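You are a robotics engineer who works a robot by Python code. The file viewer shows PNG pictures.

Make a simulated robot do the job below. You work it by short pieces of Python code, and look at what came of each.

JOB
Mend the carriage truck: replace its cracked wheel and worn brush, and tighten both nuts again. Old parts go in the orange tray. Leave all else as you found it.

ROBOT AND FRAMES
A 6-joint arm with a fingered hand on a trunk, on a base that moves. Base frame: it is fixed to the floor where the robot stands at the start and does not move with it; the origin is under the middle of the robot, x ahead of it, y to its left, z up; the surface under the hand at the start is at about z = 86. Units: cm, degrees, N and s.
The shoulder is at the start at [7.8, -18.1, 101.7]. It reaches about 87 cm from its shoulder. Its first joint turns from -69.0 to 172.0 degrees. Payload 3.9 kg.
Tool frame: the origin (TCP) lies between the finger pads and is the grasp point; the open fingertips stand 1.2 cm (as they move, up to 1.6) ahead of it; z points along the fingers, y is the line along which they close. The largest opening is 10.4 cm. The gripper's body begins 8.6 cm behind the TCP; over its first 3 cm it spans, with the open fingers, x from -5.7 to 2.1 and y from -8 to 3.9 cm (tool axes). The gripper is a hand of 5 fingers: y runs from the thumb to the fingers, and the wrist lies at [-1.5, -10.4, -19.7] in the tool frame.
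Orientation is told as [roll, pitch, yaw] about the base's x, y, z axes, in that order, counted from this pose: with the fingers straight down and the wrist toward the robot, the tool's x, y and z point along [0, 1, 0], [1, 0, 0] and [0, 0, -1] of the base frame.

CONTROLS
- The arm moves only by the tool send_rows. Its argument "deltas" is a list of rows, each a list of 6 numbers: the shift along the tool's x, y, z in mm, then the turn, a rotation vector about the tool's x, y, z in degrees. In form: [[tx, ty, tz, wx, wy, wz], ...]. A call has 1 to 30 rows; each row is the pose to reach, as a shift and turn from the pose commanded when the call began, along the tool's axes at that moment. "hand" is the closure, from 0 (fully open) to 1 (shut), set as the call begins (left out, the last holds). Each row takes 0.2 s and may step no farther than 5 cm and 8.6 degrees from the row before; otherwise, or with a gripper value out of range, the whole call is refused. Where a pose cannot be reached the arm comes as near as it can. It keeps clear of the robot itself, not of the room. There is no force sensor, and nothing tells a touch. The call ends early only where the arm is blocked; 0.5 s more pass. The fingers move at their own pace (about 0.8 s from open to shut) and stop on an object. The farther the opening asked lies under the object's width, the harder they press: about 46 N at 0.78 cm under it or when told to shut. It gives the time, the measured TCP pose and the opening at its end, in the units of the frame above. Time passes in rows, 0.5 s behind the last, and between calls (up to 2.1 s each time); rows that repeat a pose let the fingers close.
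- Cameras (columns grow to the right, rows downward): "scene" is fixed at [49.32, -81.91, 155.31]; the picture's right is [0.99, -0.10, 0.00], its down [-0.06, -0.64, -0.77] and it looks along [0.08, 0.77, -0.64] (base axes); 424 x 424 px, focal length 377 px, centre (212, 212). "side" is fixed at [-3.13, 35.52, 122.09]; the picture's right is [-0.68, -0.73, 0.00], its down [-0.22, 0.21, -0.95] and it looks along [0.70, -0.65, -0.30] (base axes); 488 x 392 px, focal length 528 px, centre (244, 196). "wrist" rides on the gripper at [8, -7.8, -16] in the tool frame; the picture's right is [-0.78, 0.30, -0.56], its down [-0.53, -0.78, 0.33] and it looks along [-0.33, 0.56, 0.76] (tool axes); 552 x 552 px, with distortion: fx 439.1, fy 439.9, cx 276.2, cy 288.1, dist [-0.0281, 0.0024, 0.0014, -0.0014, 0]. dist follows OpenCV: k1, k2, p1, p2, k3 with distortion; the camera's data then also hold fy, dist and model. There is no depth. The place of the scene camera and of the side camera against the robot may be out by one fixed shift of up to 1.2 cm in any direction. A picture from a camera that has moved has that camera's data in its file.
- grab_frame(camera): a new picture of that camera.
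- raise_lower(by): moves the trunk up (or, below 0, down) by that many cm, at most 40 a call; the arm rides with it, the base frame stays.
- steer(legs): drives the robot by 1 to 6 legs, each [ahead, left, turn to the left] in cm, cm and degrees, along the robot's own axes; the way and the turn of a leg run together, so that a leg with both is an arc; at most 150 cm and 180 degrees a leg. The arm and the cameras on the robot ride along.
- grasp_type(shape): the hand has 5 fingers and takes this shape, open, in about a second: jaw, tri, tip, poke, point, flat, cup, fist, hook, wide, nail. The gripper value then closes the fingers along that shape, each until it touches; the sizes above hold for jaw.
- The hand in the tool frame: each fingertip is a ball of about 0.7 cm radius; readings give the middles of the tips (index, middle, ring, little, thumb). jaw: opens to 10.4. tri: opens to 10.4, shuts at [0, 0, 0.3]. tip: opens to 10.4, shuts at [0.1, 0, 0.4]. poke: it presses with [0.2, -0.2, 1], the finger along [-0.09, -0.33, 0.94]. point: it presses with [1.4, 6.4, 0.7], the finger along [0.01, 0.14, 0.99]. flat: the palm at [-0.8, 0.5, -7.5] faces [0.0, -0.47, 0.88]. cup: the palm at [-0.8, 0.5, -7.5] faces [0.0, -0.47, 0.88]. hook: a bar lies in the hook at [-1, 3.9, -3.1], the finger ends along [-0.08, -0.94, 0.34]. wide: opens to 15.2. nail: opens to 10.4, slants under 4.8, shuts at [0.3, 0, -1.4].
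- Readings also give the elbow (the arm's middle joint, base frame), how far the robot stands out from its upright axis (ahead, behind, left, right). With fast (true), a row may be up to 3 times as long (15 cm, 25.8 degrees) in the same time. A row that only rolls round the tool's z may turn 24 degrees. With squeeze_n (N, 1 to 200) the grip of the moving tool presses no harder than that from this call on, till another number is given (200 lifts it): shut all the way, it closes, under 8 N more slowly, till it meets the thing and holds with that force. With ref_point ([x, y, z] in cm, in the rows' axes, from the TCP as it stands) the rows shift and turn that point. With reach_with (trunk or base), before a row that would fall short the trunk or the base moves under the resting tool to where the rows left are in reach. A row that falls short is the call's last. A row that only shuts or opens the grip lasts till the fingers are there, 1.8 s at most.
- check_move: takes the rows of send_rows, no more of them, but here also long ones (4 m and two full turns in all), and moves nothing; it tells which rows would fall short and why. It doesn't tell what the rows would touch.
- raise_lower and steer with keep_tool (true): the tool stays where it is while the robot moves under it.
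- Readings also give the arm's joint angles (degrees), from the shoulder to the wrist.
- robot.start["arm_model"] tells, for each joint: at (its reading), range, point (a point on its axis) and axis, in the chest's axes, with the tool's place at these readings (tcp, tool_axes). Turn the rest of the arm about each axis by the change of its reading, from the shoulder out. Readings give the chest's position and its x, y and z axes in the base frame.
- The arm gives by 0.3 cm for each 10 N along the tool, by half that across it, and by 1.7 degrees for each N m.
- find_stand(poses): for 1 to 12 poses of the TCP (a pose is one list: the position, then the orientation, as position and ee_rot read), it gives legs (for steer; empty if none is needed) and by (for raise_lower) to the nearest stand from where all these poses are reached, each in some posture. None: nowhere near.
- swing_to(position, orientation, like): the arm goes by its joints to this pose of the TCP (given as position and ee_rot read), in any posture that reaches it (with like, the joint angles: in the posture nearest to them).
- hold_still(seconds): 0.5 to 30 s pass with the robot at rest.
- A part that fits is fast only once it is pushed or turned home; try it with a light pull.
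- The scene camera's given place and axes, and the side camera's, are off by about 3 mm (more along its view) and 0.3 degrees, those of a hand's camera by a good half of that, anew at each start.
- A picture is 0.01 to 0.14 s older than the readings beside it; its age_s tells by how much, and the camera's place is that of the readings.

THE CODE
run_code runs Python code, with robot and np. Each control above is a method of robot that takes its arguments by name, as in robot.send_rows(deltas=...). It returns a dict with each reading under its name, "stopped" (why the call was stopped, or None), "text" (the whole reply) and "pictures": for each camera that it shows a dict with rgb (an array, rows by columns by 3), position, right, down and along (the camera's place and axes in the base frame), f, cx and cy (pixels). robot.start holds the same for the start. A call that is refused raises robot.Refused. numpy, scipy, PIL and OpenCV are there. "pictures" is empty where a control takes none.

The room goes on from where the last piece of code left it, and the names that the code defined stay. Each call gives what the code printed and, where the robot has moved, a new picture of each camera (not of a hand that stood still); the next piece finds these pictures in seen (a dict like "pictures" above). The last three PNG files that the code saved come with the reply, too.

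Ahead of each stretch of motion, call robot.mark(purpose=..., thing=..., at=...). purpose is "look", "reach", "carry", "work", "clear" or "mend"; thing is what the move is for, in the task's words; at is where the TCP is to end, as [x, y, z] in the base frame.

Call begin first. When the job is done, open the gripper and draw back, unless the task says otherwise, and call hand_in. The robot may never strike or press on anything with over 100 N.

Request:
begin()

```text
The code runs in /workdir/runs/start0.
time_s: 0.0
position: [33.71, -38.1, 110.37]
ee_rot: [0.1, 0.1, 0.0]
opening: 10.36
shape: jaw
fingertips: [[0.61, 5.8, 0.3], [-1.05, 5.9, 0.36], [-2.86, 5.97, 0.01], [-4.28, 5.72, -1.9], [-0.01, -5.93, 0.21]]
joint angles: [68.9, 109.5, 0.0, 127.5, 115.4, -92.0, 34.9]
elbow: [0.67, -49.36, 110.82]
trunk travel left (down, up): [-13.9, 31.9]
robot x, y, heading: [-0.06, -0.04, 0.1]
stands out: [41.3, 28.4, 28.4, 57.5]
chest position: [4.23, -0.39, 102.62]
chest axes: [[0.9651, 0.001, -0.2617], [0.0, 1.0, 0.0037], [0.2617, -0.0036, 0.9651]]
at 0 s; pictures: scene, wrist, side
```

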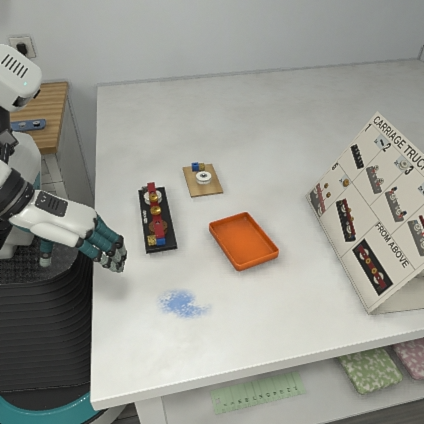

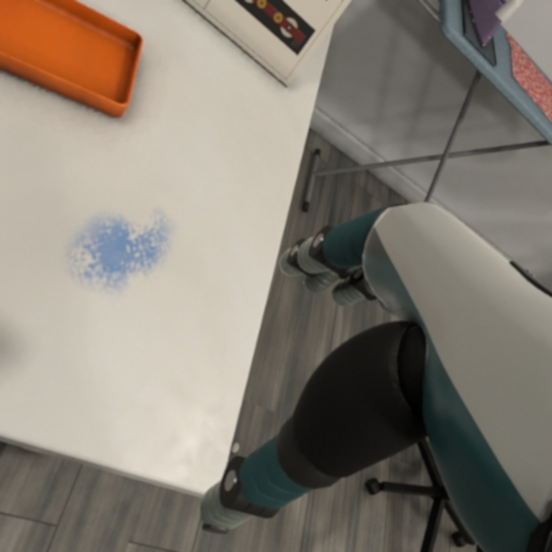

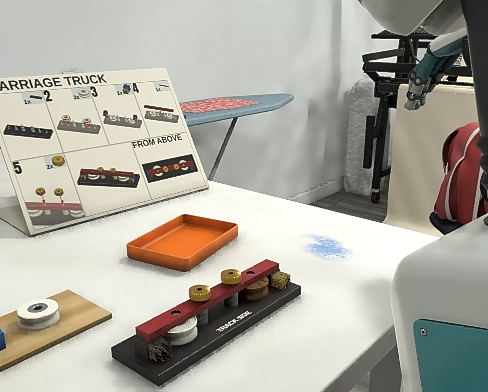

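```python
from PIL import Image
import cv2, json
S=robot.start
print(S.keys())
for k,v in S['pictures'].items():
    print(k,{a:(b if a!='rgb' else b.shape) for a,b in v.items()})
print(S['arm_model'])
def crop(img,box,scale,name):
    im=Image.fromarray(img).crop(box)
    im=im.resize((int(im.width*scale),int(im.height*scale)),Image.LANCZOS)
    im.save(name); return im
crop(S['pictures']['side']['rgb'],(0,60,220,240),5,'a.png')
crop(S['pictures']['side']['rgb'],(90,240,320,392),5,'b.png')
crop(S['pictures']['scene']['rgb'],(120,150,290,280),7,'c.png')
```

```text
dict_keys(['stopped', 'text', 'time_s', 'position', 'ee_rot', 'opening', 'shape', 'fingertips', 'joint angles', 'elbow', 'trunk travel left (down, up)', 'robot x, y, heading', 'stands out', 'chest position', 'chest axes', 'pictures', 'arm_model'])
scene {'position': array([ 49.32, -81.91, 155.31]), 'right': array([ 0.9949, -0.1007,  0.    ]), 'down': array([-0.0644, -0.6361, -0.7689]), 'along': array([ 0.0775,  0.765 , -0.6393]), 'f': 376.6, 'cx': 212.0, 'cy': 212.0, 'age_s': 0.122, 'rgb': (424, 424, 3)}
wrist {'position': array([ 26.03, -30.33, 126.34]), 'right': array([ 0.2973, -0.7771,  0.5548]), 'down': array([-0.7765, -0.5349, -0.333 ]), 'along': array([ 0.5555, -0.3318, -0.7624]), 'f': 439.1, 'cx': 276.2, 'cy': 288.1, 'fy': 439.9, 'dist': array([-0.0281,  0.0024,  0.0014, -0.0014,  0.    ]), 'model': 'radial', 'age_s': 0.016, 'rgb': (552, 552, 3)}
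side {'position': array([ -3.13,  35.52, 122.09]), 'right': array([-0.6827, -0.7307,  0.    ]), 'down': array([-0.222 ,  0.2074, -0.9527]), 'along': array([ 0.6962, -0.6504, -0.3039]), 'f': 527.7, 'cx': 244.0, 'cy': 196.0, 'age_s': 0.121, 'rgb': (392, 488, 3)}
{'at': [68.86, 109.54, 0.0, 127.46, 115.36, -92.01, 34.9], 'range': [[-66.0, 170.0], [-23.0, 147.0], [0.0, 0.0], [2.0, 144.0], [-164.0, 164.0], [-115.0, 115.0], [-172.0, 172.0]], 'point': [[3.85, -10.78, 0.12], [3.85, -17.75, 0.15], [0.74, -27.1, 1.37], [-5.44, -48.9, 7.03], [-0.91, -45.55, 15.47], [11.05, -38.75, 32.0], [15.4, -38.78, 28.63]], 'axis': [[-0.001, -1.0, 0.0036], [-0.3596, -0.003, -0.9331], [0.0, 0.0, 0.0], [-0.879, 0.3366, 0.3377], [0.4758, 0.5751, 0.6655], [0.3496, -0.8179, 0.4569], [0.7899, -0.0049, -0.6132]], 'slides': [False, False, False, False, False, False, False], 'tcp': [26.3, -37.37, 15.69], 'tool_axes': [[0.0016, 1.0, -0.006], [0.9651, 0.0, 0.2618], [0.2618, -0.0062, -0.9651]]}
at 0 s; pictures: a.png, b.png, c.png
```

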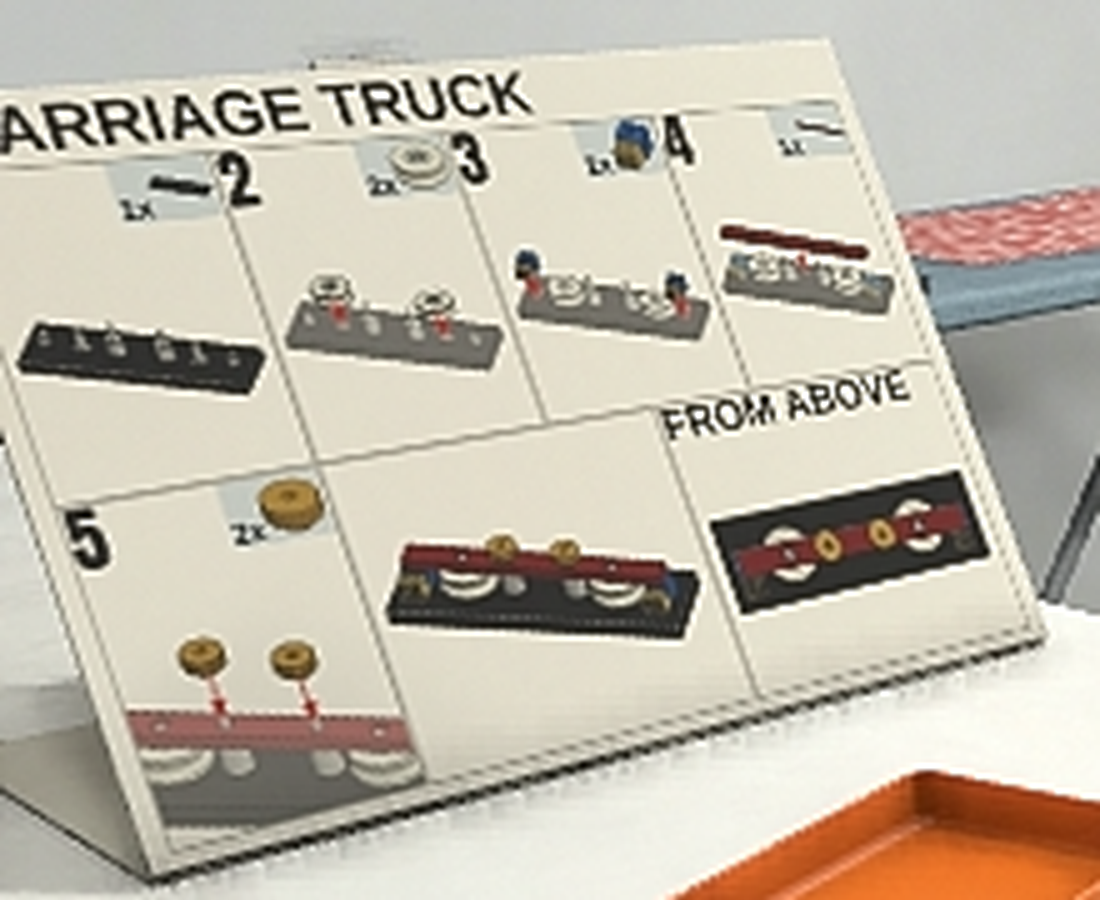

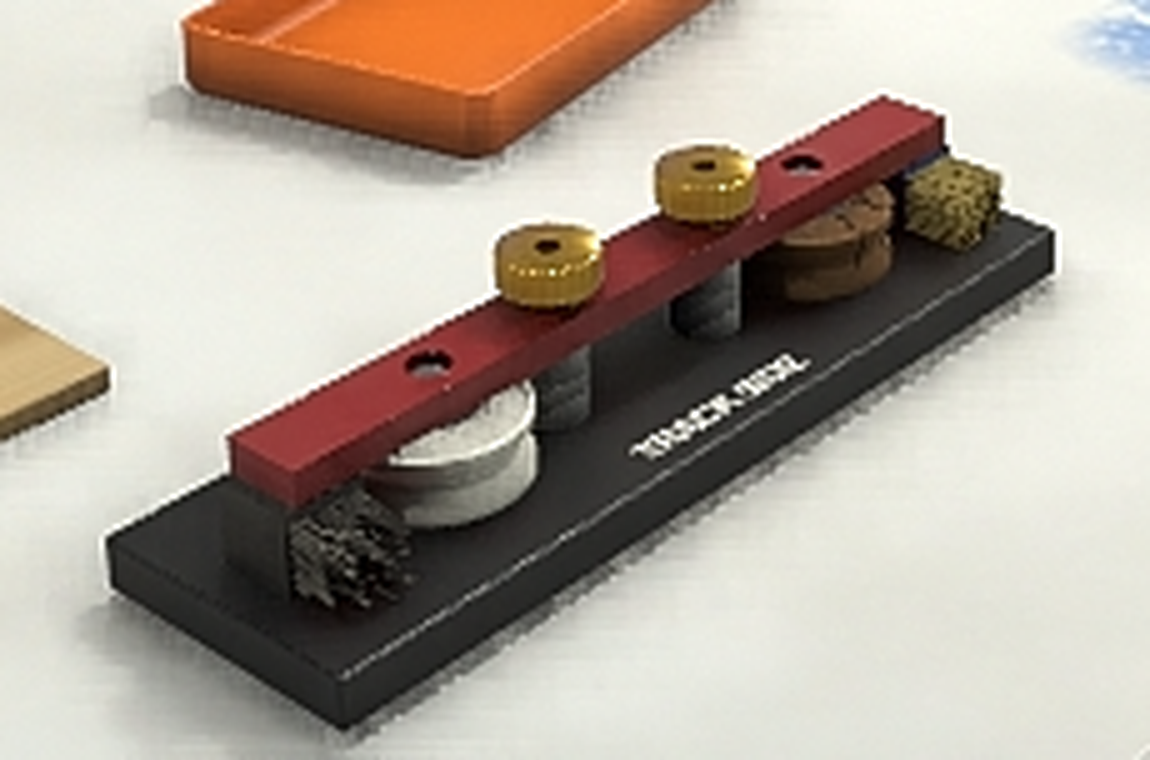

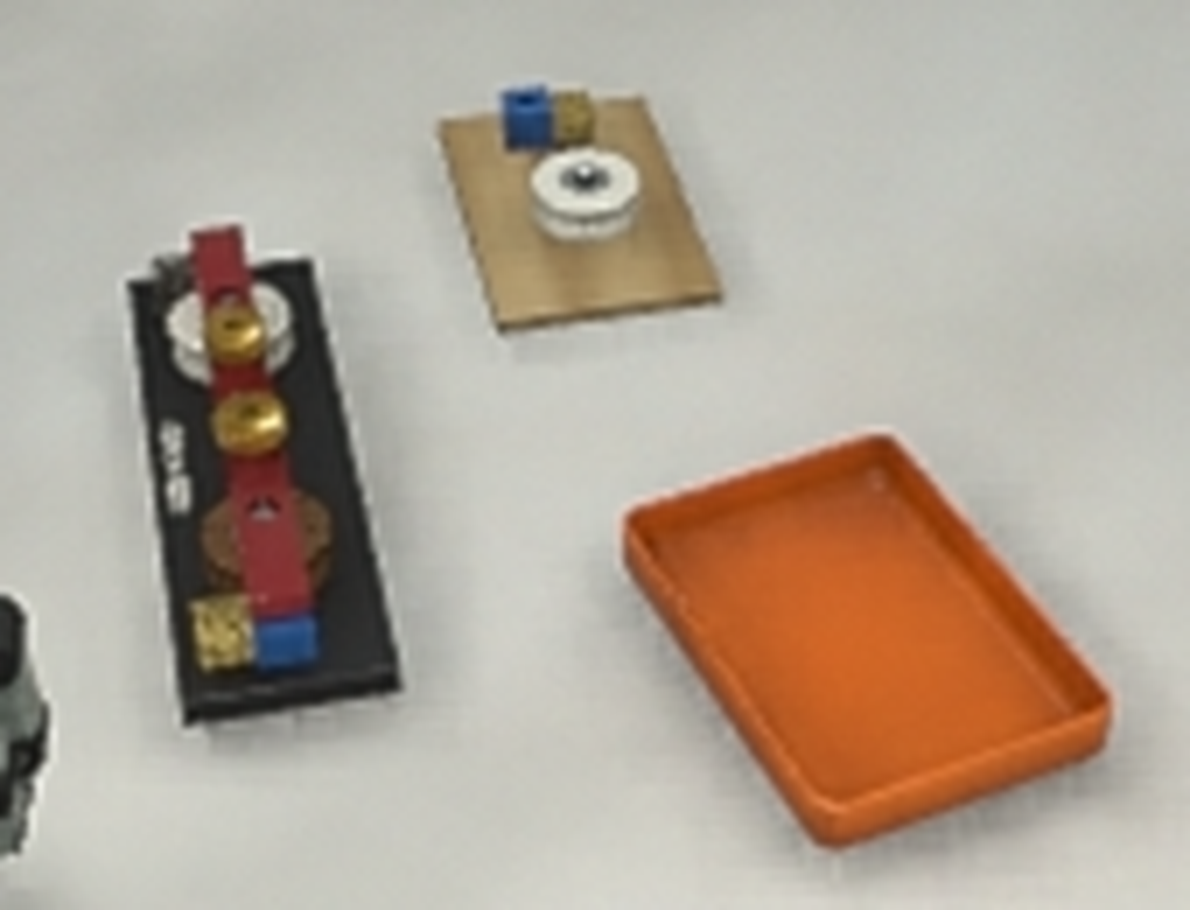

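```python
from scipy.spatial.transform import Rotation as Rot
from scipy.optimize import least_squares
np.set_printoptions(precision=2,suppress=True,linewidth=150)
def ray(c,u,v):
    fx=c['f'];fy=c.get('fy',fx)
    if 'dist' in c:
        K=np.array([[fx,0,c['cx']],[0,fy,c['cy']],[0,0,1.]])
        x,y=cv2.undistortPoints(np.array([[[u,v]]],float),K,np.array(c['dist'],float))[0,0]
    else: x=(u-c['cx'])/fx;y=(v-c['cy'])/fy
    d=x*np.array(c['right'])+y*np.array(c['down'])+np.array(c['along'])
    return np.array(c['position'],float),d/np.linalg.norm(d)
def proj(c,P):
    P=np.atleast_2d(np.array(P,float))-c['position']
    X=np.stack([P@c['right'],P@c['down'],P@c['along']],1)
    x=X[:,0]/X[:,2];y=X[:,1]/X[:,2]
    if 'dist' in c:
        k1,k2,p1,p2,k3=c['dist'];r2=x*x+y*y
        f=1+k1*r2+k2*r2*r2+k3*r2**3
        x,y=x*f+2*p1*x*y+p2*(r2+2*x*x),y*f+p1*(r2+2*y*y)+2*p2*x*y
    return np.stack([x*c['f']+c['cx'],y*c.get('fy',c['f'])+c['cy']],1)
def onz(c,u,v,z):
    o,d=ray(c,u,v);return o+d*(z-o[2])/d[2]
def tri(obs):
    A=np.zeros((3,3));b=np.zeros(3);rs=[]
    for c,u,v in obs:
        o,d=ray(c,u,v);M=np.eye(3)-np.outer(d,d);A+=M;b+=M@o;rs.append((o,M))
    P=np.linalg.solve(A,b)
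    return P,[round(float(np.linalg.norm(M@(P-o))),2) for o,M in rs]
sc=S['pictures']['scene'];sd=S['pictures']['side']
def SC(x,y): return (sc,120+x/7,150+y/7)
def SD(x,y): return (sd,90+x/5,240+y/5)
pts={'nutL':(SC(236,324),SD(547,246)),'nutR':(SC(251,408),SD(704,166)),
'holeL':(SC(227,298),SD(428,362)),'holeR':(SC(263,507),SD(802,162)),
'barL_far':(SC(242,227),SD(229,438)),'barL_near':(SC(190,232),SD(297,472)),
'barR_near':(SC(250,600),SD(945,117)),'barR_far':(SC(311,594),SD(884,96)),
'plL_near':(SC(129,284),SD(342,680)),'plL_far':(SC(313,259),SD(107,540)),'plR_near':(SC(184,708),SD(1055,231)),
'wheelnew':(SC(586,172),(sd,38,305)),
'board_nearR':(SC(720,293),SD(108,370))}
for k,o in pts.items(): print(k,*tri(o))
crop(sd['rgb'],(0,270,130,392),8,'a.png')
crop(sc['rgb'],(170,150,235,205),16,'b.png')
crop(sc['rgb'],(295,100,424,320),5,'c.png')
```

```text
nutL [41.61  1.13 92.7 ] [0.16, 0.16]
nutR [42.22 -4.32 92.78] [0.22, 0.22]
holeL [41.1   4.93 91.26] [0.07, 0.07]
holeR [42.65 -8.27 91.36] [0.12, 0.12]
barL_far [41.59  9.91 91.19] [0.11, 0.11]
barL_near [39.42  9.63 91.26] [0.15, 0.15]
barR_near [ 42.18 -13.18  91.29] [0.18, 0.18]
barR_far [ 44.34 -13.02  91.24] [0.16, 0.16]
plL_near [36.49 10.61 88.11] [0.09, 0.09]
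plL_far [44.31 11.6  88.1 ] [0.13, 0.13]
plR_near [ 39.61 -15.04  88.08] [0.13, 0.13]
wheelnew [56.46 14.67 89.7 ] [0.15, 0.15]
board_nearR [59.46  5.81 86.12] [3.39, 3.39]
at 0 s; pictures: a.png, b.png, c.png
```

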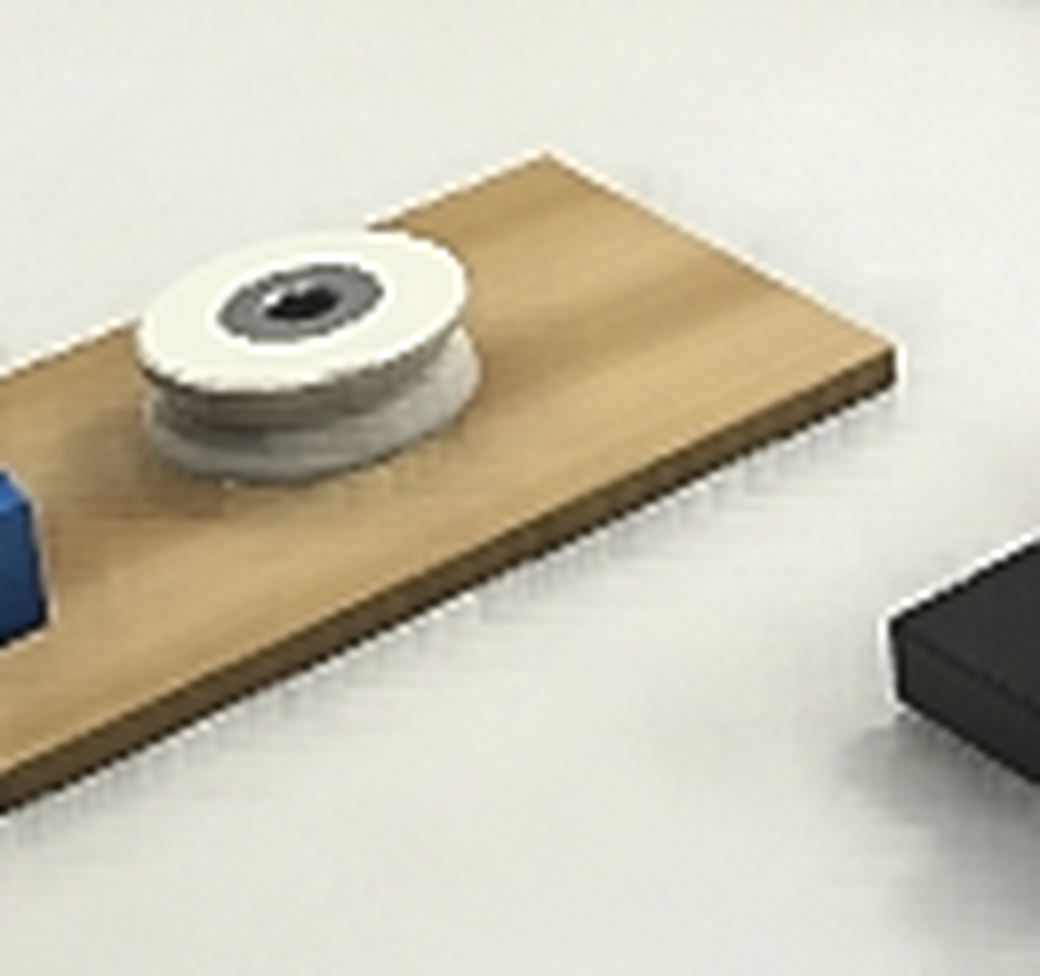

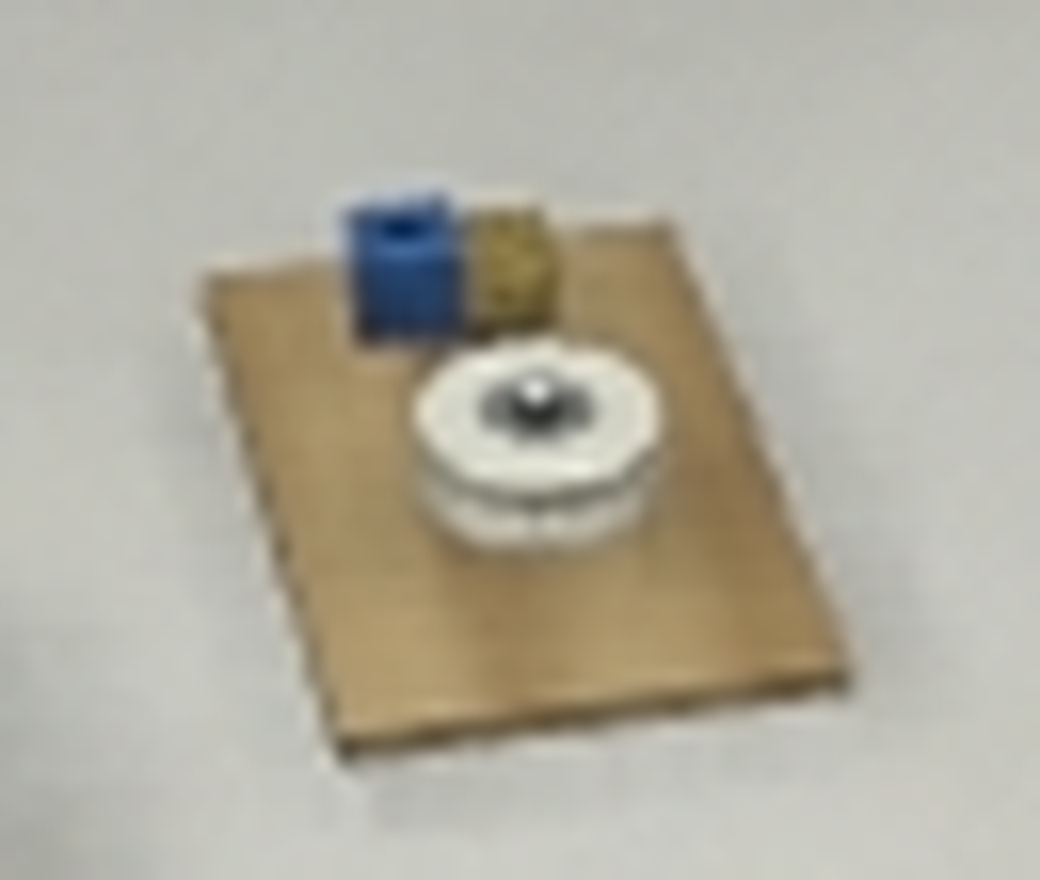

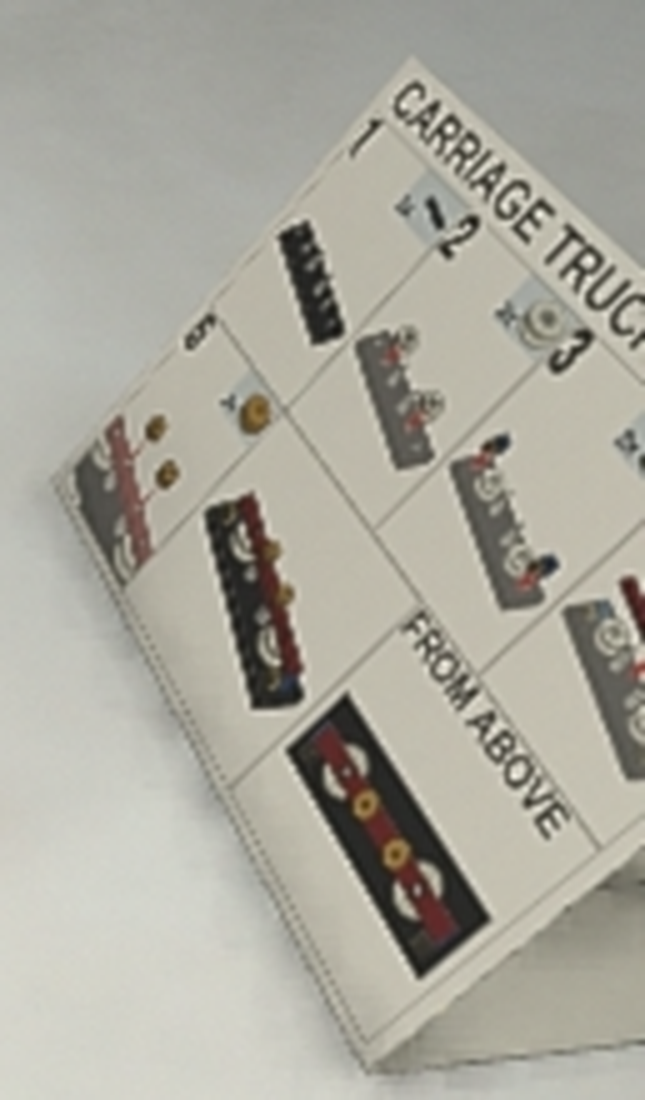

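```python
R0=np.array([[0,1,0],[1,0,0],[0,0,-1.]]).T
def Rof(e): return Rot.from_euler('xyz',e,degrees=True).as_matrix()@R0
def eof(R): return Rot.from_matrix(R@R0.T).as_euler('xyz',degrees=True)
AM=S['arm_model']
q0=np.array(AM['at']);PTS=np.array(AM['point']);AX=np.array(AM['axis']);RNG=np.array(AM['range'])
def fk(q,chest=None):
    R=np.eye(3);t=np.zeros(3);J=[]
    for i in range(7):
        J.append(R@PTS[i]+t)
        if i==2: continue
        a=AX[i]/np.linalg.norm(AX[i]);Ri=Rot.from_rotvec(a*np.radians(q[i]-q0[i])).as_matrix()
        t=R@(PTS[i]-Ri@PTS[i])+t;R=R@Ri
    p=R@np.array(AM['tcp'])+t;Rt=R@np.array(AM['tool_axes']).T
    cp,ca=chest if chest else (np.array(S['chest position']),np.array(S['chest axes']).T)
    return cp+ca@p,ca@Rt,[cp+ca@j for j in J]
print(fk(q0))
idx=[0,1,3,4,5,6]
def ik(p,R,qi,chest=None):
    def f(x):
        q=np.zeros(7);q[idx]=x;pp,RR,_=fk(q,chest)
        return np.r_[pp-p,Rot.from_matrix(RR@R.T).as_rotvec()*20]
    x0=np.clip(np.array(qi)[idx],RNG[idx,0]+1e-3,RNG[idx,1]-1e-3)
    r=least_squares(f,x0,bounds=(RNG[idx,0],RNG[idx,1]))
    q=np.zeros(7);q[idx]=r.x;return q,np.linalg.norm(r.fun)
for P in ([42,-4.3,92],[41.5,1.1,92]):
  for sgn in (1,-1):
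    q=q0.copy()
    for yaw in range(0,sgn*220,sgn*20):
        q,e=ik(np.array(P),Rof([0,0,yaw]),q)
        J=fk(q)[2]
        print(yaw,q.round(0),round(e,2),'elbow',J[3].round(0),'wr',J[5].round(0))
        if e>2:break
for n,(u,v) in {'tc':(91,403),'tc2':(97,85),'tc3':(420,333)}.items(): print(n,onz(sc,u,v,86.8))
for x,y in [(622,520),(885,432),(1112,705),(828,812)]: print(onz(*SC(x,y),89.2))
```

```text
(array([ 33.72, -37.79, 110.74]), array([[-0.,  1.,  0.],
       [ 1.,  0., -0.],
       [-0.,  0., -1.]]), [array([  7.98, -11.17, 101.69]), array([  7.98, -18.14, 101.69]), array([  5.3 , -27.49, 103.65]), array([  0.82, -49.32, 110.65]), array([  7.4 , -46.  , 117.62]), array([ 23.27, -39.24, 130.47]), array([ 26.59, -39.26, 126.08])])
0 [  50.   25.    0.  144.   70. -115.   52.] 14.47 elbow [ 28. -32.  79.] wr [ 38. -26. 108.]
0 [  50.   25.    0.  144.   70. -115.   52.] 14.47 elbow [ 28. -32.  79.] wr [ 38. -26. 108.]
0 [  46.   12.    0.  144.   62. -115.   46.] 17.45 elbow [ 27. -25.  76.] wr [ 38. -24. 105.]
0 [  46.   12.    0.  144.   62. -115.   46.] 17.45 elbow [ 27. -25.  76.] wr [ 38. -24. 105.]
tc [ 31.03 -50.31  86.8 ]
tc2 [ 12.44 100.23  86.8 ]
tc3 [ 96.18 -42.88  86.8 ]
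[56.   -7.77 89.2 ]
[66.76 -3.63 89.2 ]
[ 72.1  -19.17  89.2 ]
[ 61.47 -23.1   89.2 ]
at 0 s; pictures: none, as the robot has not moved
```

```python
import time
# fast FK/IK
AXn=AX/np.maximum(np.linalg.norm(AX,axis=1,keepdims=True),1e-9)
def rod(a,th):
    K=np.array([[0,-a[2],a[1]],[a[2],0,-a[0]],[-a[1],a[0],0]]);return np.eye(3)+np.sin(th)*K+(1-np.cos(th))*K@K
TC=np.array(AM['tcp']);TA=np.array(AM['tool_axes']).T
def fkc(q):
    R=np.eye(3);t=np.zeros(3);J=[];A=[]
    for i in idx:
        J.append(R@PTS[i]+t);A.append(R@AXn[i])
        Ri=rod(AXn[i],np.radians(q[i]-q0[i]));t=R@(PTS[i]-Ri@PTS[i])+t;R=R@Ri
    return R@TC+t,R@TA,np.array(J),np.array(A)
def ikf(p,R,qi,chest,it=40):
    cp,ca=chest;p=ca.T@(np.array(p)-cp);R=ca.T@R;q=np.array(qi,float)
    for _ in range(it):
        pp,RR,J,A=fkc(q)
        E=R@RR.T;w=cv2.Rodrigues(E)[0].ravel()
        e=np.r_[p-pp,w*20]
        n=np.linalg.norm(e)
        if n<0.02:break
        Jm=np.vstack([np.cross(A,pp-J).T,A.T*20])
        dq=np.degrees(Jm.T@np.linalg.solve(Jm@Jm.T+0.5*np.eye(6),e))
        m=np.abs(dq).max()
        if m>20:dq*=20/m
        q[idx]+=dq;q=np.clip(q,RNG[:,0],RNG[:,1])
    return q,n
CH0=(np.array(S['chest position']),np.array(S['chest axes']).T)
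def chest_at(dx,dy,dh,dz=0,tilt=None):
    Rz=Rot.from_euler('z',dh,degrees=True).as_matrix()
    ca=CH0[1] if tilt is None else Rot.from_euler('y',tilt,degrees=True).as_matrix()
    return Rz@CH0[0]+np.array([dx,dy,dz]),Rz@ca
def yawrange(P,ch,y0=20):
    qs,e=ikf(P,Rof([0,0,y0]),q0,ch,100)
    if e>0.1: return None
    out=[]
    for sgn in(-1,1):
        q=qs;last=y0
        for yaw in range(y0+sgn*10,y0+sgn*250,sgn*10):
            q2,e=ikf(P,Rof([0,0,yaw]),q,ch,20)
            if e>0.1 or np.abs(q2-q).max()>45:break
            q=q2;last=yaw
        out.append(last)
    return out
t=time.time()
for dz,tilt in((0,15),(15,10),(30,0)):
  print('dz',dz)
  for dx in(0,-10,-20):
    print(dx,[ (dy,yawrange([42,-2,92],chest_at(dx,dy,0,dz,tilt))) for dy in(-10,0,10,20,30)])
print(time.time()-t)
print(robot.find_stand(poses=[[42,-2,92,0,0,y] for y in (-80,-40,0,50,100)]))
print(robot.find_stand(poses=[[42,-2,92,0,0,y] for y in (0,50,100,140,180)]))
```

```text
dz 0
0 [(-10, None), (0, None), (10, None), (20, None), (30, None)]
-10 [(-10, None), (0, None), (10, None), (20, None), (30, [-30, 30])]
-20 [(-10, None), (0, None), (10, None), (20, None), (30, [20, 30])]
dz 15
0 [(-10, None), (0, None), (10, None), (20, None), (30, None)]
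-10 [(-10, None), (0, None), (10, [20, 20]), (20, [-80, 70]), (30, [-60, 80])]
-20 [(-10, None), (0, None), (10, [0, 70]), (20, [-90, 70]), (30, None)]
dz 30
0 [(-10, None), (0, None), (10, None), (20, [-40, 100]), (30, [-100, 110])]
-10 [(-10, None), (0, None), (10, [10, 90]), (20, None), (30, [-110, 100])]
-20 [(-10, None), (0, None), (10, None), (20, None), (30, [-130, 90])]
1.8473944664001465
{'stopped': None, 'text': 'legs: [[-7.5, 7.5, 0.0], [0.0, 0.0, 30.0]]\nby: 30.0', 'legs': [[-7.5, 7.5, 0.0], [0.0, 0.0, 30.0]], 'by': 30.0, 'pictures': {}}
{'stopped': None, 'text': 'legs: [[-7.5, -15.0, 0.0], [0.0, 0.0, 60.0]]\nby: 30.0', 'legs': [[-7.5, -15.0, 0.0], [0.0, 0.0, 60.0]], 'by': 30.0, 'pictures': {}}
at 0 s; pictures: scene, wrist, side
```

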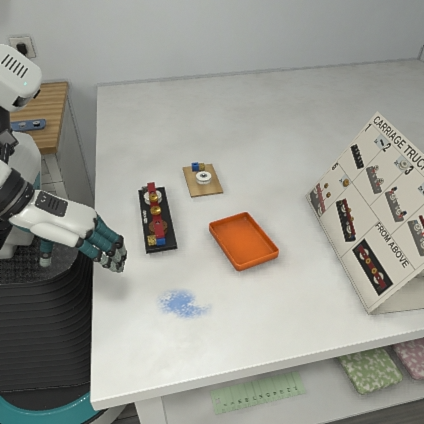

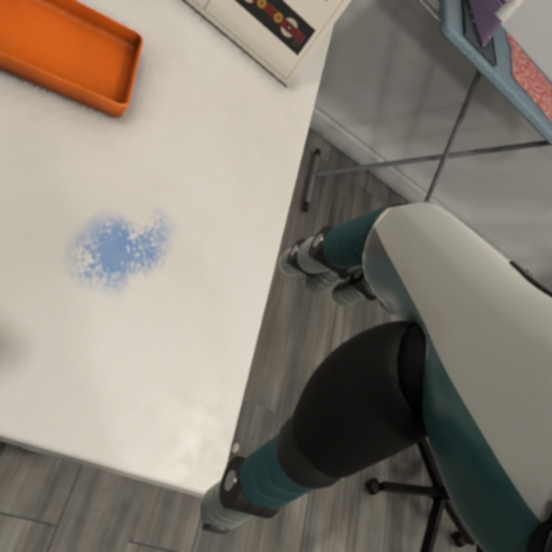

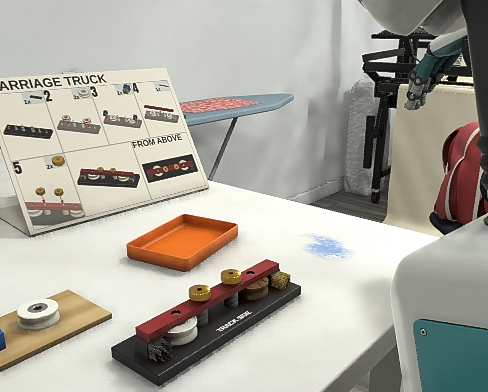

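```python
rng=np.random.default_rng(0)
def allik(P,R,ch,n=14):
    sols=[]
    for k in range(n):
        qi=rng.uniform(RNG[:,0]*0.8,RNG[:,1]*0.8+1e-9) if k else q0
        q,e=ikf(P,R,qi,ch,60)
        if e<0.1 and not any(np.abs(q-s).max()<3 for s in sols): sols.append(q)
    return sols
def yr(P,ch,qs,y0):
    out=[]
    for sgn in(-1,1):
        q=qs;last=y0
        for yaw in range(y0+sgn*10,y0+sgn*300,sgn*10):
            q2,e=ikf(P,Rof([0,0,yaw]),q,ch,20)
            if e>0.1 or np.abs(q2-q).max()>40:break
            q=q2;last=yaw
        out.append(last)
    return out
for (dx,dy,dh) in ((0,0,0),(-7.5,7.5,30),(-7.5,0,30),(-10,0,45),(-10,10,20),(-5,15,0),(-7.5,-15,60),(-15,5,30)):
    ch=chest_at(dx,dy,dh,30,5)
    print((dx,dy,dh))
    for s in allik([42,-2,92],Rof([0,0,30]),ch): print('   ',s.round(0),yr([42,-2,92],ch,s,30))
```

```text
(0, 0, 0)
(-7.5, 7.5, 30)
    [-33.  55.   0. 133.  15. -53.  44.] [-70, 30]
    [ -32.   91.    0.  124. -152.   37. -112.] [-10, 40]
    [-52.  87.   0. 129.  -7. -38.  92.] [-20, 30]
(-7.5, 0, 30)
    [-63. 125.   0. 127. -17. -46. 138.] [0, 60]
    [-11.  14.   0. 132.   9. -79.  10.] [-70, 130]
(-10, 0, 45)
(-10, 10, 20)
    [ -8.  28.   0. 127.  25. -73.   8.] [-80, 120]
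    [-59. 121.   0. 116. -26. -29. 136.] [-20, 40]
(-5, 15, 0)
    [  4.  -2.   0. 124.  16. -90. -26.] [-10, 90]
    [   5.   27.    0.  112. -139.   74.  161.] [20, 110]
(-7.5, -15, 60)
    [-31.  43.   0. 134.   1. -71.  64.] [-30, 40]
    [-57.  90.   0. 133.  -5. -60. 119.] [0, 40]
    [ -31.   88.    0.  129. -157.   60.  -85.] [0, 30]
(-15, 5, 30)
    [ -9.  38.   0. 122.  25. -67.  21.] [-70, 130]
    [  -8.   62.    0.  108. -132.   50. -159.] [-10, 30]
at 0 s; pictures: none, as the robot has not moved
```

```python
robot.mark(purpose='reach',thing='nut',at=[42.2,-4.3,100])
r=robot.raise_lower(by=30)
print(r['text'])
```

```text
time_s: 4.4
position: [33.72, -38.19, 140.62]
ee_rot: [0.2, 0.1, 0.0]
opening: 10.36
shape: jaw
fingertips: [[0.61, 5.8, 0.3], [-1.05, 5.9, 0.36], [-2.86, 5.97, 0.01], [-4.28, 5.72, -1.9], [-0.01, -5.93, 0.21]]
joint angles: [31.7, 125.4, 0.0, 122.9, 118.1, -67.0, 28.8]
elbow: [-6.36, -45.07, 151.62]
trunk travel left (down, up): [-43.9, 1.9]
robot x, y, heading: [-0.06, -0.04, 0.1]
stands out: [41.2, 28.4, 28.4, 53.6]
chest position: [-3.1, -0.49, 133.54]
chest axes: [[1.0, 0.0, -0.0009], [0.0, 1.0, 0.0035], [0.0009, -0.0035, 1.0]]
at 4 s; pictures: scene, wrist, side
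```

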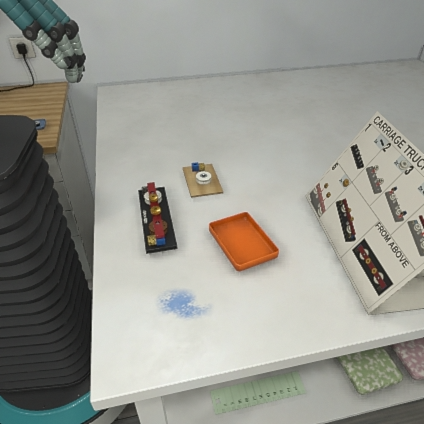

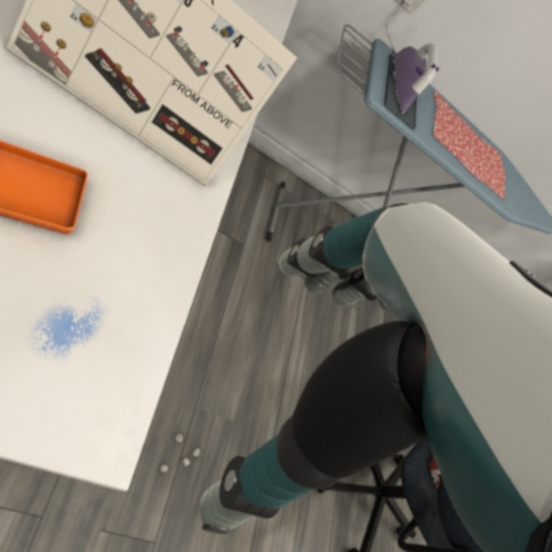

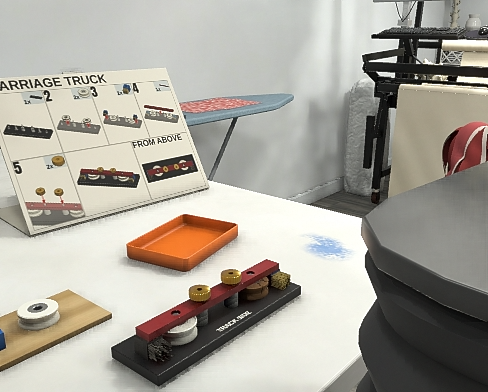

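```python
W1=seen['wrist']; W0=S['pictures']['wrist']
CH1=(np.array(r['chest position']),np.array(r['chest axes']).T)
def chest1(dx,dy,dh):
    Rz=Rot.from_euler('z',dh,degrees=True).as_matrix()
    return Rz@CH1[0]+np.array([dx,dy,0]),Rz@CH1[1]
print(fk(np.array(r['joint angles']),CH1)[0])
t=time.time()
for (dx,dy,dh) in ((0,0,0),(0,0,15),(0,0,30),(-5,5,0),(-5,5,15),(-5,5,30),(-10,10,0),(-10,10,15),(-10,10,30),(-10,10,45),(-15,10,30),(-15,15,15),(-15,15,30),(0,0,-30),(-10,10,-20)):
    ch=chest1(dx,dy,dh)
    print((dx,dy,dh))
    for s in allik([42,-2,92],Rof([0,0,30]),ch,12): print('   ',s.round(0),yr([42,-2,92],ch,s,30), fk(s,ch)[2][3].round(0))
print(time.time()-t)
```

```text
[ 33.29 -37.79 140.92]
(0, 0, 0)
(0, 0, 15)
    [ -2. -21.   0. 120.  -7. -82. -24.] [30, 100] [  4.  -6. 103.]
    [  -2.   13.    0.  117. -161.   78.  172.] [30, 120] [  9. -24. 101.]
(0, 0, 30)
    [-12.  -1.   0. 129.  -0. -80.  -1.] [-80, 130] [  6. -17. 101.]
    [ -12.   39.    0.  124. -154.   70. -158.] [20, 40] [ 18. -35. 108.]
(-5, 5, 0)
    [ 11. -22.   0. 104.  -3. -83. -32.] [30, 100] [  5.  -1. 104.]
(-5, 5, 15)
    [  3.  -3.   0. 116.   6. -83. -15.] [-30, 110] [  5.  -9. 101.]
(-5, 5, 30)
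    [-13.  22.   0. 126.  15. -74.  13.] [-80, 130] [  8. -23. 103.]
    [ -13.   53.    0.  115. -142.   58. -157.] [10, 40] [ 17. -34. 114.]
(-10, 10, 0)
    [ 19. -10.   0.  95.   8. -82. -28.] [-10, 140] [  4.  -3. 104.]
    [  19.    9.    0.   88. -152.   75.  150.] [20, 130] [  4. -14. 104.]
(-10, 10, 15)
    [  8.  11.   0. 108.  19. -80. -10.] [-100, 110] [  4. -11. 102.]
    [   9.   31.    0.   96. -140.   68.  168.] [30, 130] [  7. -22. 106.]
(-10, 10, 30)
    [-14.  41.   0. 119.  27. -63.  20.] [-80, 130] [  8. -26. 109.]
    [-64. 115.   0. 108. -24. -24. 137.] [10, 40] [ 27. -25. 137.]
(-10, 10, 45)
(-15, 10, 30)
    [ -4.  38.   0. 109.  31. -65.  13.] [-90, 130] [  6. -23. 107.]
    [-66. 124.   0.  94. -44. -15. 168.] [30, 30] [ 24. -20. 139.]
(-15, 15, 15)
    [ 14.  20.   0.  98.  28. -75. -12.] [-140, 130] [  3. -11. 104.]
    [  15.   35.    0.   82. -133.   64.  158.] [30, 130] [  5. -18. 108.]
(-15, 15, 30)
    [-13.  52.   0. 109.  39. -53.  18.] [-80, 130] [  6. -24. 113.]
(0, 0, -30)
(-10, 10, -20)
4.917902708053589
at 4 s; pictures: none, as the robot has not moved
```

```python
t=time.time()
res=[]
def okpath(ch,qs,path):
    q=qs;out=[]
    for (Pa,ya),(Pb,yb) in zip(path[:-1],path[1:]):
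        n=int(max(abs(yb-ya)/12,np.linalg.norm(np.array(Pb)-Pa)/5,1))
        for k in range(1,n+1):
            s=k/n;q2,e=ikf(np.array(Pa)*(1-s)+np.array(Pb)*s,Rof([0,0,ya*(1-s)+yb*s]),q,ch,20)
            if e>0.1 or np.abs(q2-q).max()>45:return None
            q=q2;out.append(q)
    return np.array(out)
for dh in (30,45,60,75,90):
  for dx in (0,-5,-10,-15):
    for dy in (-30,-20,-10,0,10):
      ch=chest1(dx,dy,dh)
      for s in allik([42,-2,92],Rof([0,0,70]),ch,6):
        a=yr([42,-2,92],ch,s,70)
        if a[1]-a[0]<150: continue
        p=okpath(ch,s,[([42,-2,92],70),([55,21,90],7),([55,21,95],7),([40.6,8.7,95],187),([40.6,8.7,90],187)])
        p2=okpath(ch,s,[([42,-2,92],70),([55,21,95],187),([55,21,90],187),([40.6,8.7,95],7),([40.6,8.7,90],7)])
        print((dx,dy,dh),s.round(0),a,p is not None,p2 is not None,fk(s,ch)[2][3].round(0))
print(time.time()-t)
print(robot.find_stand(poses=[[55,21,90,0,0,7],[40.6,8.7,90,0,0,187],[40.6,8.7,90,0,0,7],[42,-4,92,0,0,0],[42,-4,92,0,0,90],[42,-4,92,0,0,170],[62,-13,92,0,0,30]])['text'])
print(robot.find_stand(poses=[[55,21,90,0,0,187],[40.6,8.7,90,0,0,7],[42,-4,92,0,0,0],[42,-4,92,0,0,90]])['text'])
```

```text
(0, 0, 30) [-11.  24.   0. 128.  40. -80. -23.] [-80, 130] False False [ 14. -28. 103.]
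(0, 10, 30) [-47.  82.   0. 127.  45. -22.  11.] [-70, 80] False False [ 25. -34. 128.]
(-5, 0, 30) [ -3.  26.   0. 119.  44. -80. -25.] [-80, 130] False False [ 13. -27. 104.]
(-5, 10, 30) [-24.  63.   0. 121.  66. -47. -18.] [-70, 140] False False [ 17. -33. 119.]
(-10, -10, 30) [ 16.   6.   0. 101.  28. -87. -34.] [-90, 130] False False [ 12. -22. 103.]
(-10, 0, 30) [  5.  27.   0. 109.  47. -80. -29.] [-80, 130] False False [ 12. -25. 104.]
(-10, 10, 30) [ -9.  53.   0. 110.  69. -59. -28.] [-80, 130] False False [ 13. -29. 114.]
(-15, -10, 30) [ 23.   9.   0.  90.  32. -84. -37.] [-110, 150] False False [ 11. -22. 105.]
(-15, 0, 30) [ 14.  26.   0.  97.  48. -80. -34.] [-90, 130] False False [ 11. -23. 106.]
(-15, 10, 30) [  3.  46.   0.  99.  68. -69. -36.] [-90, 130] False False [ 10. -24. 111.]
(0, -10, 45) [-13.  21.   0. 129.  29. -77. -10.] [-60, 150] False False [ 19. -34. 103.]
(-5, -30, 45) [ 20.  -9.   0.  94.   7. -80. -24.] [10, 170] False False [ 15. -29. 104.]
(-5, -20, 45) [  8.   5.   0. 111.  19. -84. -20.] [-70, 140] False False [ 16. -29. 101.]
(-5, -10, 45) [ -8.  28.   0. 122.  36. -74.  -9.] [-60, 150] False False [ 19. -34. 104.]
(-10, -30, 45) [ 26.  -2.   0.  85.  13. -77. -24.] [-70, 150] False False [ 15. -29. 105.]
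(-10, -20, 45) [ 13.  11.   0. 102.  25. -81. -21.] [-70, 150] False False [ 15. -29. 103.]
(-10, -10, 45) [ -2.  32.   0. 114.  42. -72. -12.] [-60, 140] False False [ 17. -33. 106.]
(-10, 0, 45) [-32.  72.   0. 118.  55. -33.   6.] [-60, 150] False False [ 24. -37. 123.]
(-15, -30, 45) [ 32.   3.   0.  75.  18. -73. -26.] [-50, 120] False False [ 14. -29. 107.]
(-15, -20, 45) [ 20.  15.   0.  92.  30. -78. -23.] [-100, 150] False False [ 14. -29. 105.]
(-15, -10, 45) [  5.  34.   0. 103.  46. -71. -18.] [-70, 140] False False [ 15. -32. 107.]
(-15, 0, 45) [-17.  63.   0. 109.  66. -46. -12.] [-60, 150] False False [ 18. -34. 118.]
(0, -30, 60) [  5.   3.   0. 113.   9. -81.  -8.] [-50, 160] False False [ 21. -34. 101.]
(0, -20, 60) [-13.  22.   0. 127.  20. -74.   4.] [-50, 160] False False [ 25. -38. 103.]
(-5, -30, 60) [  8.  12.   0. 107.  17. -78.  -6.] [-60, 160] False False [ 21. -35. 102.]
(-5, -20, 60) [-11.  33.   0. 121.  29. -68.   7.] [-50, 160] False False [ 25. -40. 106.]
(-10, -30, 60) [ 13.  19.   0.  99.  24. -75.  -7.] [-70, 180] False False [ 20. -35. 104.]
(-10, -20, 60) [ -7.  40.   0. 114.  37. -64.   5.] [-50, 160] False False [ 24. -39. 108.]
(-15, -30, 60) [ 18.  23.   0.  90.  30. -72. -10.] [-80, 150] False False [ 19. -35. 106.]
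(-15, -20, 60) [ -2.  43.   0. 105.  44. -62.   0.] [-60, 160] False False [ 22. -38. 109.]
(0, -30, 75) [-14.  31.   0. 123.  17. -70.  22.] [-30, 180] False False [ 33. -42. 105.]
(-5, -30, 75) [-14.  42.   0. 117.  26. -62.  26.] [-30, 180] False False [ 33. -43. 109.]
(-10, -30, 75) [-14.  50.   0. 110.  34. -55.  25.] [-40, 170] False False [ 32. -43. 112.]
(-15, -30, 75) [-11.  55.   0. 102.  42. -51.  19.] [-50, 190] False False [ 29. -42. 114.]
18.333195209503174
legs: None
by: None
legs: None
by: None
at 4 s; pictures: scene, wrist, side
```

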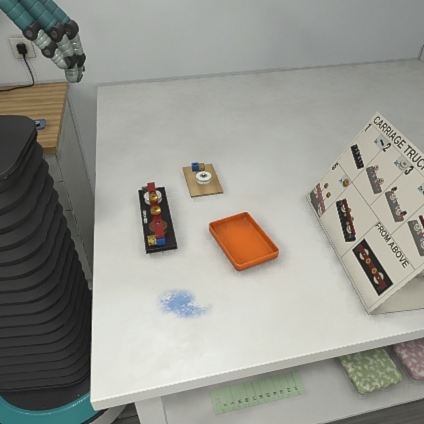

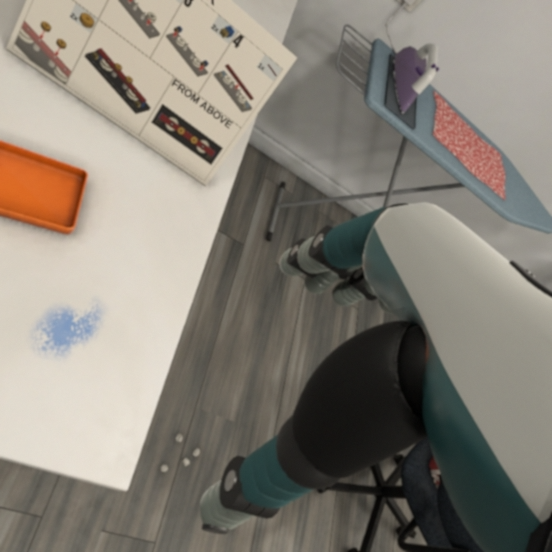

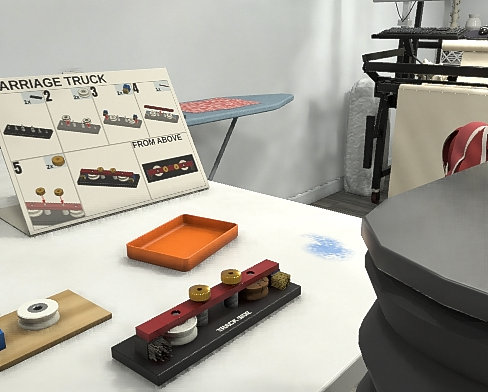

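```python
places={'nutR':[42.2,-4.3,92],'nutL':[41.6,1.1,92],'brushT':[40.6,8.7,90],'wheelT':[42.6,-8.3,89],'wheelB':[56.5,14.7,88],'brushB':[55,21,89],'tray':[63,-13,90],'nutRhi':[42.2,-4.3,100],'park':[50,-3,87]}
for st in ((-7.5,7.5,30),(-5,7,25),(-7,9,20),(-5,8,35),(-8,10,25)):
    ch=chest1(*st);print(st)
    s0=ikf([42,-2,92],Rof([0,0,30]),np.array([-13,30,0,122,20,-70,15.]),ch,100)[0]
    for k,P in places.items():
        p=okpath(ch,s0,[([42,-2,92],30),(P,30)])
        if p is None: print('  ',k,None);continue
        s=p[-1];print('  ',k,s.round(0),yr(P,ch,s,30),fk(s,ch)[2][3].round(0))
```

```text
(-7.5, 7.5, 30)
   nutR [-18.  41.   0. 123.  25. -62.  23.] [-70, 130] [  9. -29. 109.]
   nutL [ -9.  22.   0. 122.  16. -75.  12.] [-80, 130] [  7. -19. 103.]
   brushT [ -2.   0.   0. 115.   0. -76.   0.] [-80, 130] [  4.  -7. 100.]
   wheelT [-25.  48.   0. 117.  27. -50.  26.] [-80, 140] [  9. -33. 113.]
   wheelB [ 27.   4.   0.  73.   4. -63.  -1.] [-60, 100] [ 19.  -1. 105.]
   brushB [ 30.  -4.   0.  69.  -5. -62.   2.] [-50, 100] [ 18.   4. 107.]
   tray [ 21.  40.   0.  68.  47. -58. -16.] [-80, 60] [ 23. -20. 111.]
   nutRhi None
   park [ -1.  29.   0. 100.  26. -61.   6.] [-110, 170] [ 12. -21. 105.]
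(-5, 7, 25)
   nutR [-12.  27.   0. 124.  21. -72.  10.] [-80, 130] [  7. -24. 104.]
   nutL [ -6.   9.   0. 123.  10. -80.   0.] [-80, 120] [  5. -14. 101.]
   brushT [ -1. -11.   0. 115.  -5. -77.  -9.] [0, 120] [  3.  -3. 101.]
   wheelT [-18.  36.   0. 119.  26. -60.  14.] [-90, 130] [  7. -29. 107.]
   wheelB [ 27.  -4.   0.  74.  -1. -64.  -4.] [-60, 100] [ 18.   0. 105.]
   brushB [ 29. -12.   0.  69. -10. -62.  -1.] [-50, 100] [ 17.   5. 107.]
   tray [ 23.  34.   0.  72.  41. -62. -17.] [-90, 70] [ 23. -20. 109.]
   nutRhi [ -9.  38.   0. 134.  28. -81.  21.] [-60, 120] [ 11. -28. 107.]
   park [  2.  20.   0. 102.  21. -66.  -1.] [-110, 140] [ 12. -18. 103.]
(-7, 9, 20)
   nutR [ -4.  23.   0. 118.  24. -75.   1.] [-90, 120] [  5. -20. 103.]
   nutL [  1.   8.   0. 117.  12. -80.  -6.] [-90, 120] [  5. -11. 101.]
   brushT [  3. -10.   0. 110.  -3. -77. -13.] [-10, 120] [  3.  -1. 101.]
   wheelT [ -8.  31.   0. 113.  30. -65.   2.] [-100, 120] [  5. -24. 105.]
   wheelB [ 32.  -6.   0.  65.   0. -61.  -9.] [-50, 80] [ 18.   2. 107.]
   brushB [ 34. -13.   0.  61.  -8. -59.  -4.] [-40, 90] [ 17.   6. 109.]
   tray [ 36.  27.   0.  56.  38. -62. -28.] [-70, 50] [ 24. -15. 112.]
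   nutRhi [  1.  30.   0. 127.  29. -86.   9.] [-70, 110] [  9. -22. 105.]
   park [ 10.  17.   0.  94.  23. -67.  -9.] [-130, 130] [ 11. -14. 103.]
(-5, 8, 35)
   nutR [-45.  68.   0. 126.  10. -42.  64.] [-60, 30] [ 18. -35. 123.]
   nutL [-22.  33.   0. 129.  15. -67.  27.] [-70, 140] [ 10. -26. 107.]
   brushT [-10.   5.   0. 122.   1. -75.   8.] [-80, 140] [  5. -11. 101.]
   wheelT None
   wheelB [ 18.   9.   0.  85.   6. -66.   4.] [-90, 120] [ 20.  -3. 103.]
   brushB [ 22.  -0.   0.  82.  -3. -67.   5.] [-70, 120] [ 19.   2. 104.]
   tray [  2.  53.   0.  81.  55. -49.  -3.] [-110, 80] [ 24. -26. 114.]
   nutRhi None
   park [-15.  40.   0. 108.  26. -54.  21.] [-90, 140] [ 15. -26. 108.]
(-8, 10, 25)
   nutR [-12.  37.   0. 119.  28. -66.  13.] [-80, 130] [  6. -25. 107.]
   nutL [ -5.  20.   0. 119.  18. -76.   5.] [-80, 120] [  5. -16. 102.]
   brushT [  1.  -1.   0. 113.   3. -77.  -5.] [-90, 120] [  3.  -4. 101.]
   wheelT [-17.  44.   0. 114.  33. -54.  14.] [-90, 130] [  6. -29. 110.]
   wheelB [ 30.   1.   0.  69.   5. -62.  -6.] [-60, 90] [ 18.   1. 106.]
   brushB [ 32.  -6.   0.  66.  -4. -62.  -3.] [-50, 90] [ 17.   6. 107.]
   tray [ 31.  34.   0.  58.  44. -60. -26.] [-70, 50] [ 23. -16. 112.]
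   nutRhi [-12.  53.   0. 129.  37. -69.  27.] [-60, 120] [ 10. -31. 113.]
   park [  5.  26.   0.  96.  28. -63.  -3.] [-140, 140] [ 11. -17. 104.]
at 4 s; pictures: none, as the robot has not moved
```

```python
def virt(st,P,yaw):
    Rz=Rot.from_euler('z',-st[2],degrees=True).as_matrix()
    p=Rz@(np.array(P,float)-[st[0],st[1],0]);return [float(p[0]),float(p[1]),float(p[2]),0,0,float(yaw-st[2])]
def feas(st,P,yaws):
    o=robot.find_stand(poses=[virt(st,P,y) for y in yaws]);return (o['legs']==[] and abs(o['by'] or 0)<0.01), o['legs'],o['by']
print(onz(sc,38,125,105),onz(sc,38,125,100),onz(sd,360,218,105),onz(sd,360,218,100))
t=time.time()
st=(-7.5,7.5,30)
for k,ys in (('nutR',(-60,7,110)),('nutL',(-60,7,110)),('brushT',(7,)),('brushT',(97,)),('brushT',(-83,)),('wheelT',(7,)),('wheelB',(7,)),('brushB',(7,97)),('brushB',(-83,)),('tray',(7,))):
    print(k,ys,feas(st,places[k],ys))
print(time.time()-t)
```

```text
[  9.29  22.54 105.  ] [  5.32  32.92 100.  ] [ 23.57  -4.39 105.  ] [ 31.38 -16.06 100.  ]
nutR (-60, 7, 110) (True, [], 0.0)
nutL (-60, 7, 110) (True, [], 0.0)
brushT (7,) (False, [[0.0, 7.5, 0.0]], 0.0)
brushT (97,) (True, [], 0.0)
brushT (-83,) (False, [[0.0, 7.5, 0.0]], 0.0)
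wheelT (7,) (True, [], 0.0)
wheelB (7,) (False, [], -10.0)
brushB (7, 97) (False, [], -30.0)
brushB (-83,) (False, [[0.0, 0.0, 30.0]], -20.0)
tray (7,) (False, [], -10.0)
4.337457180023193
at 4 s; pictures: scene, wrist, side
```

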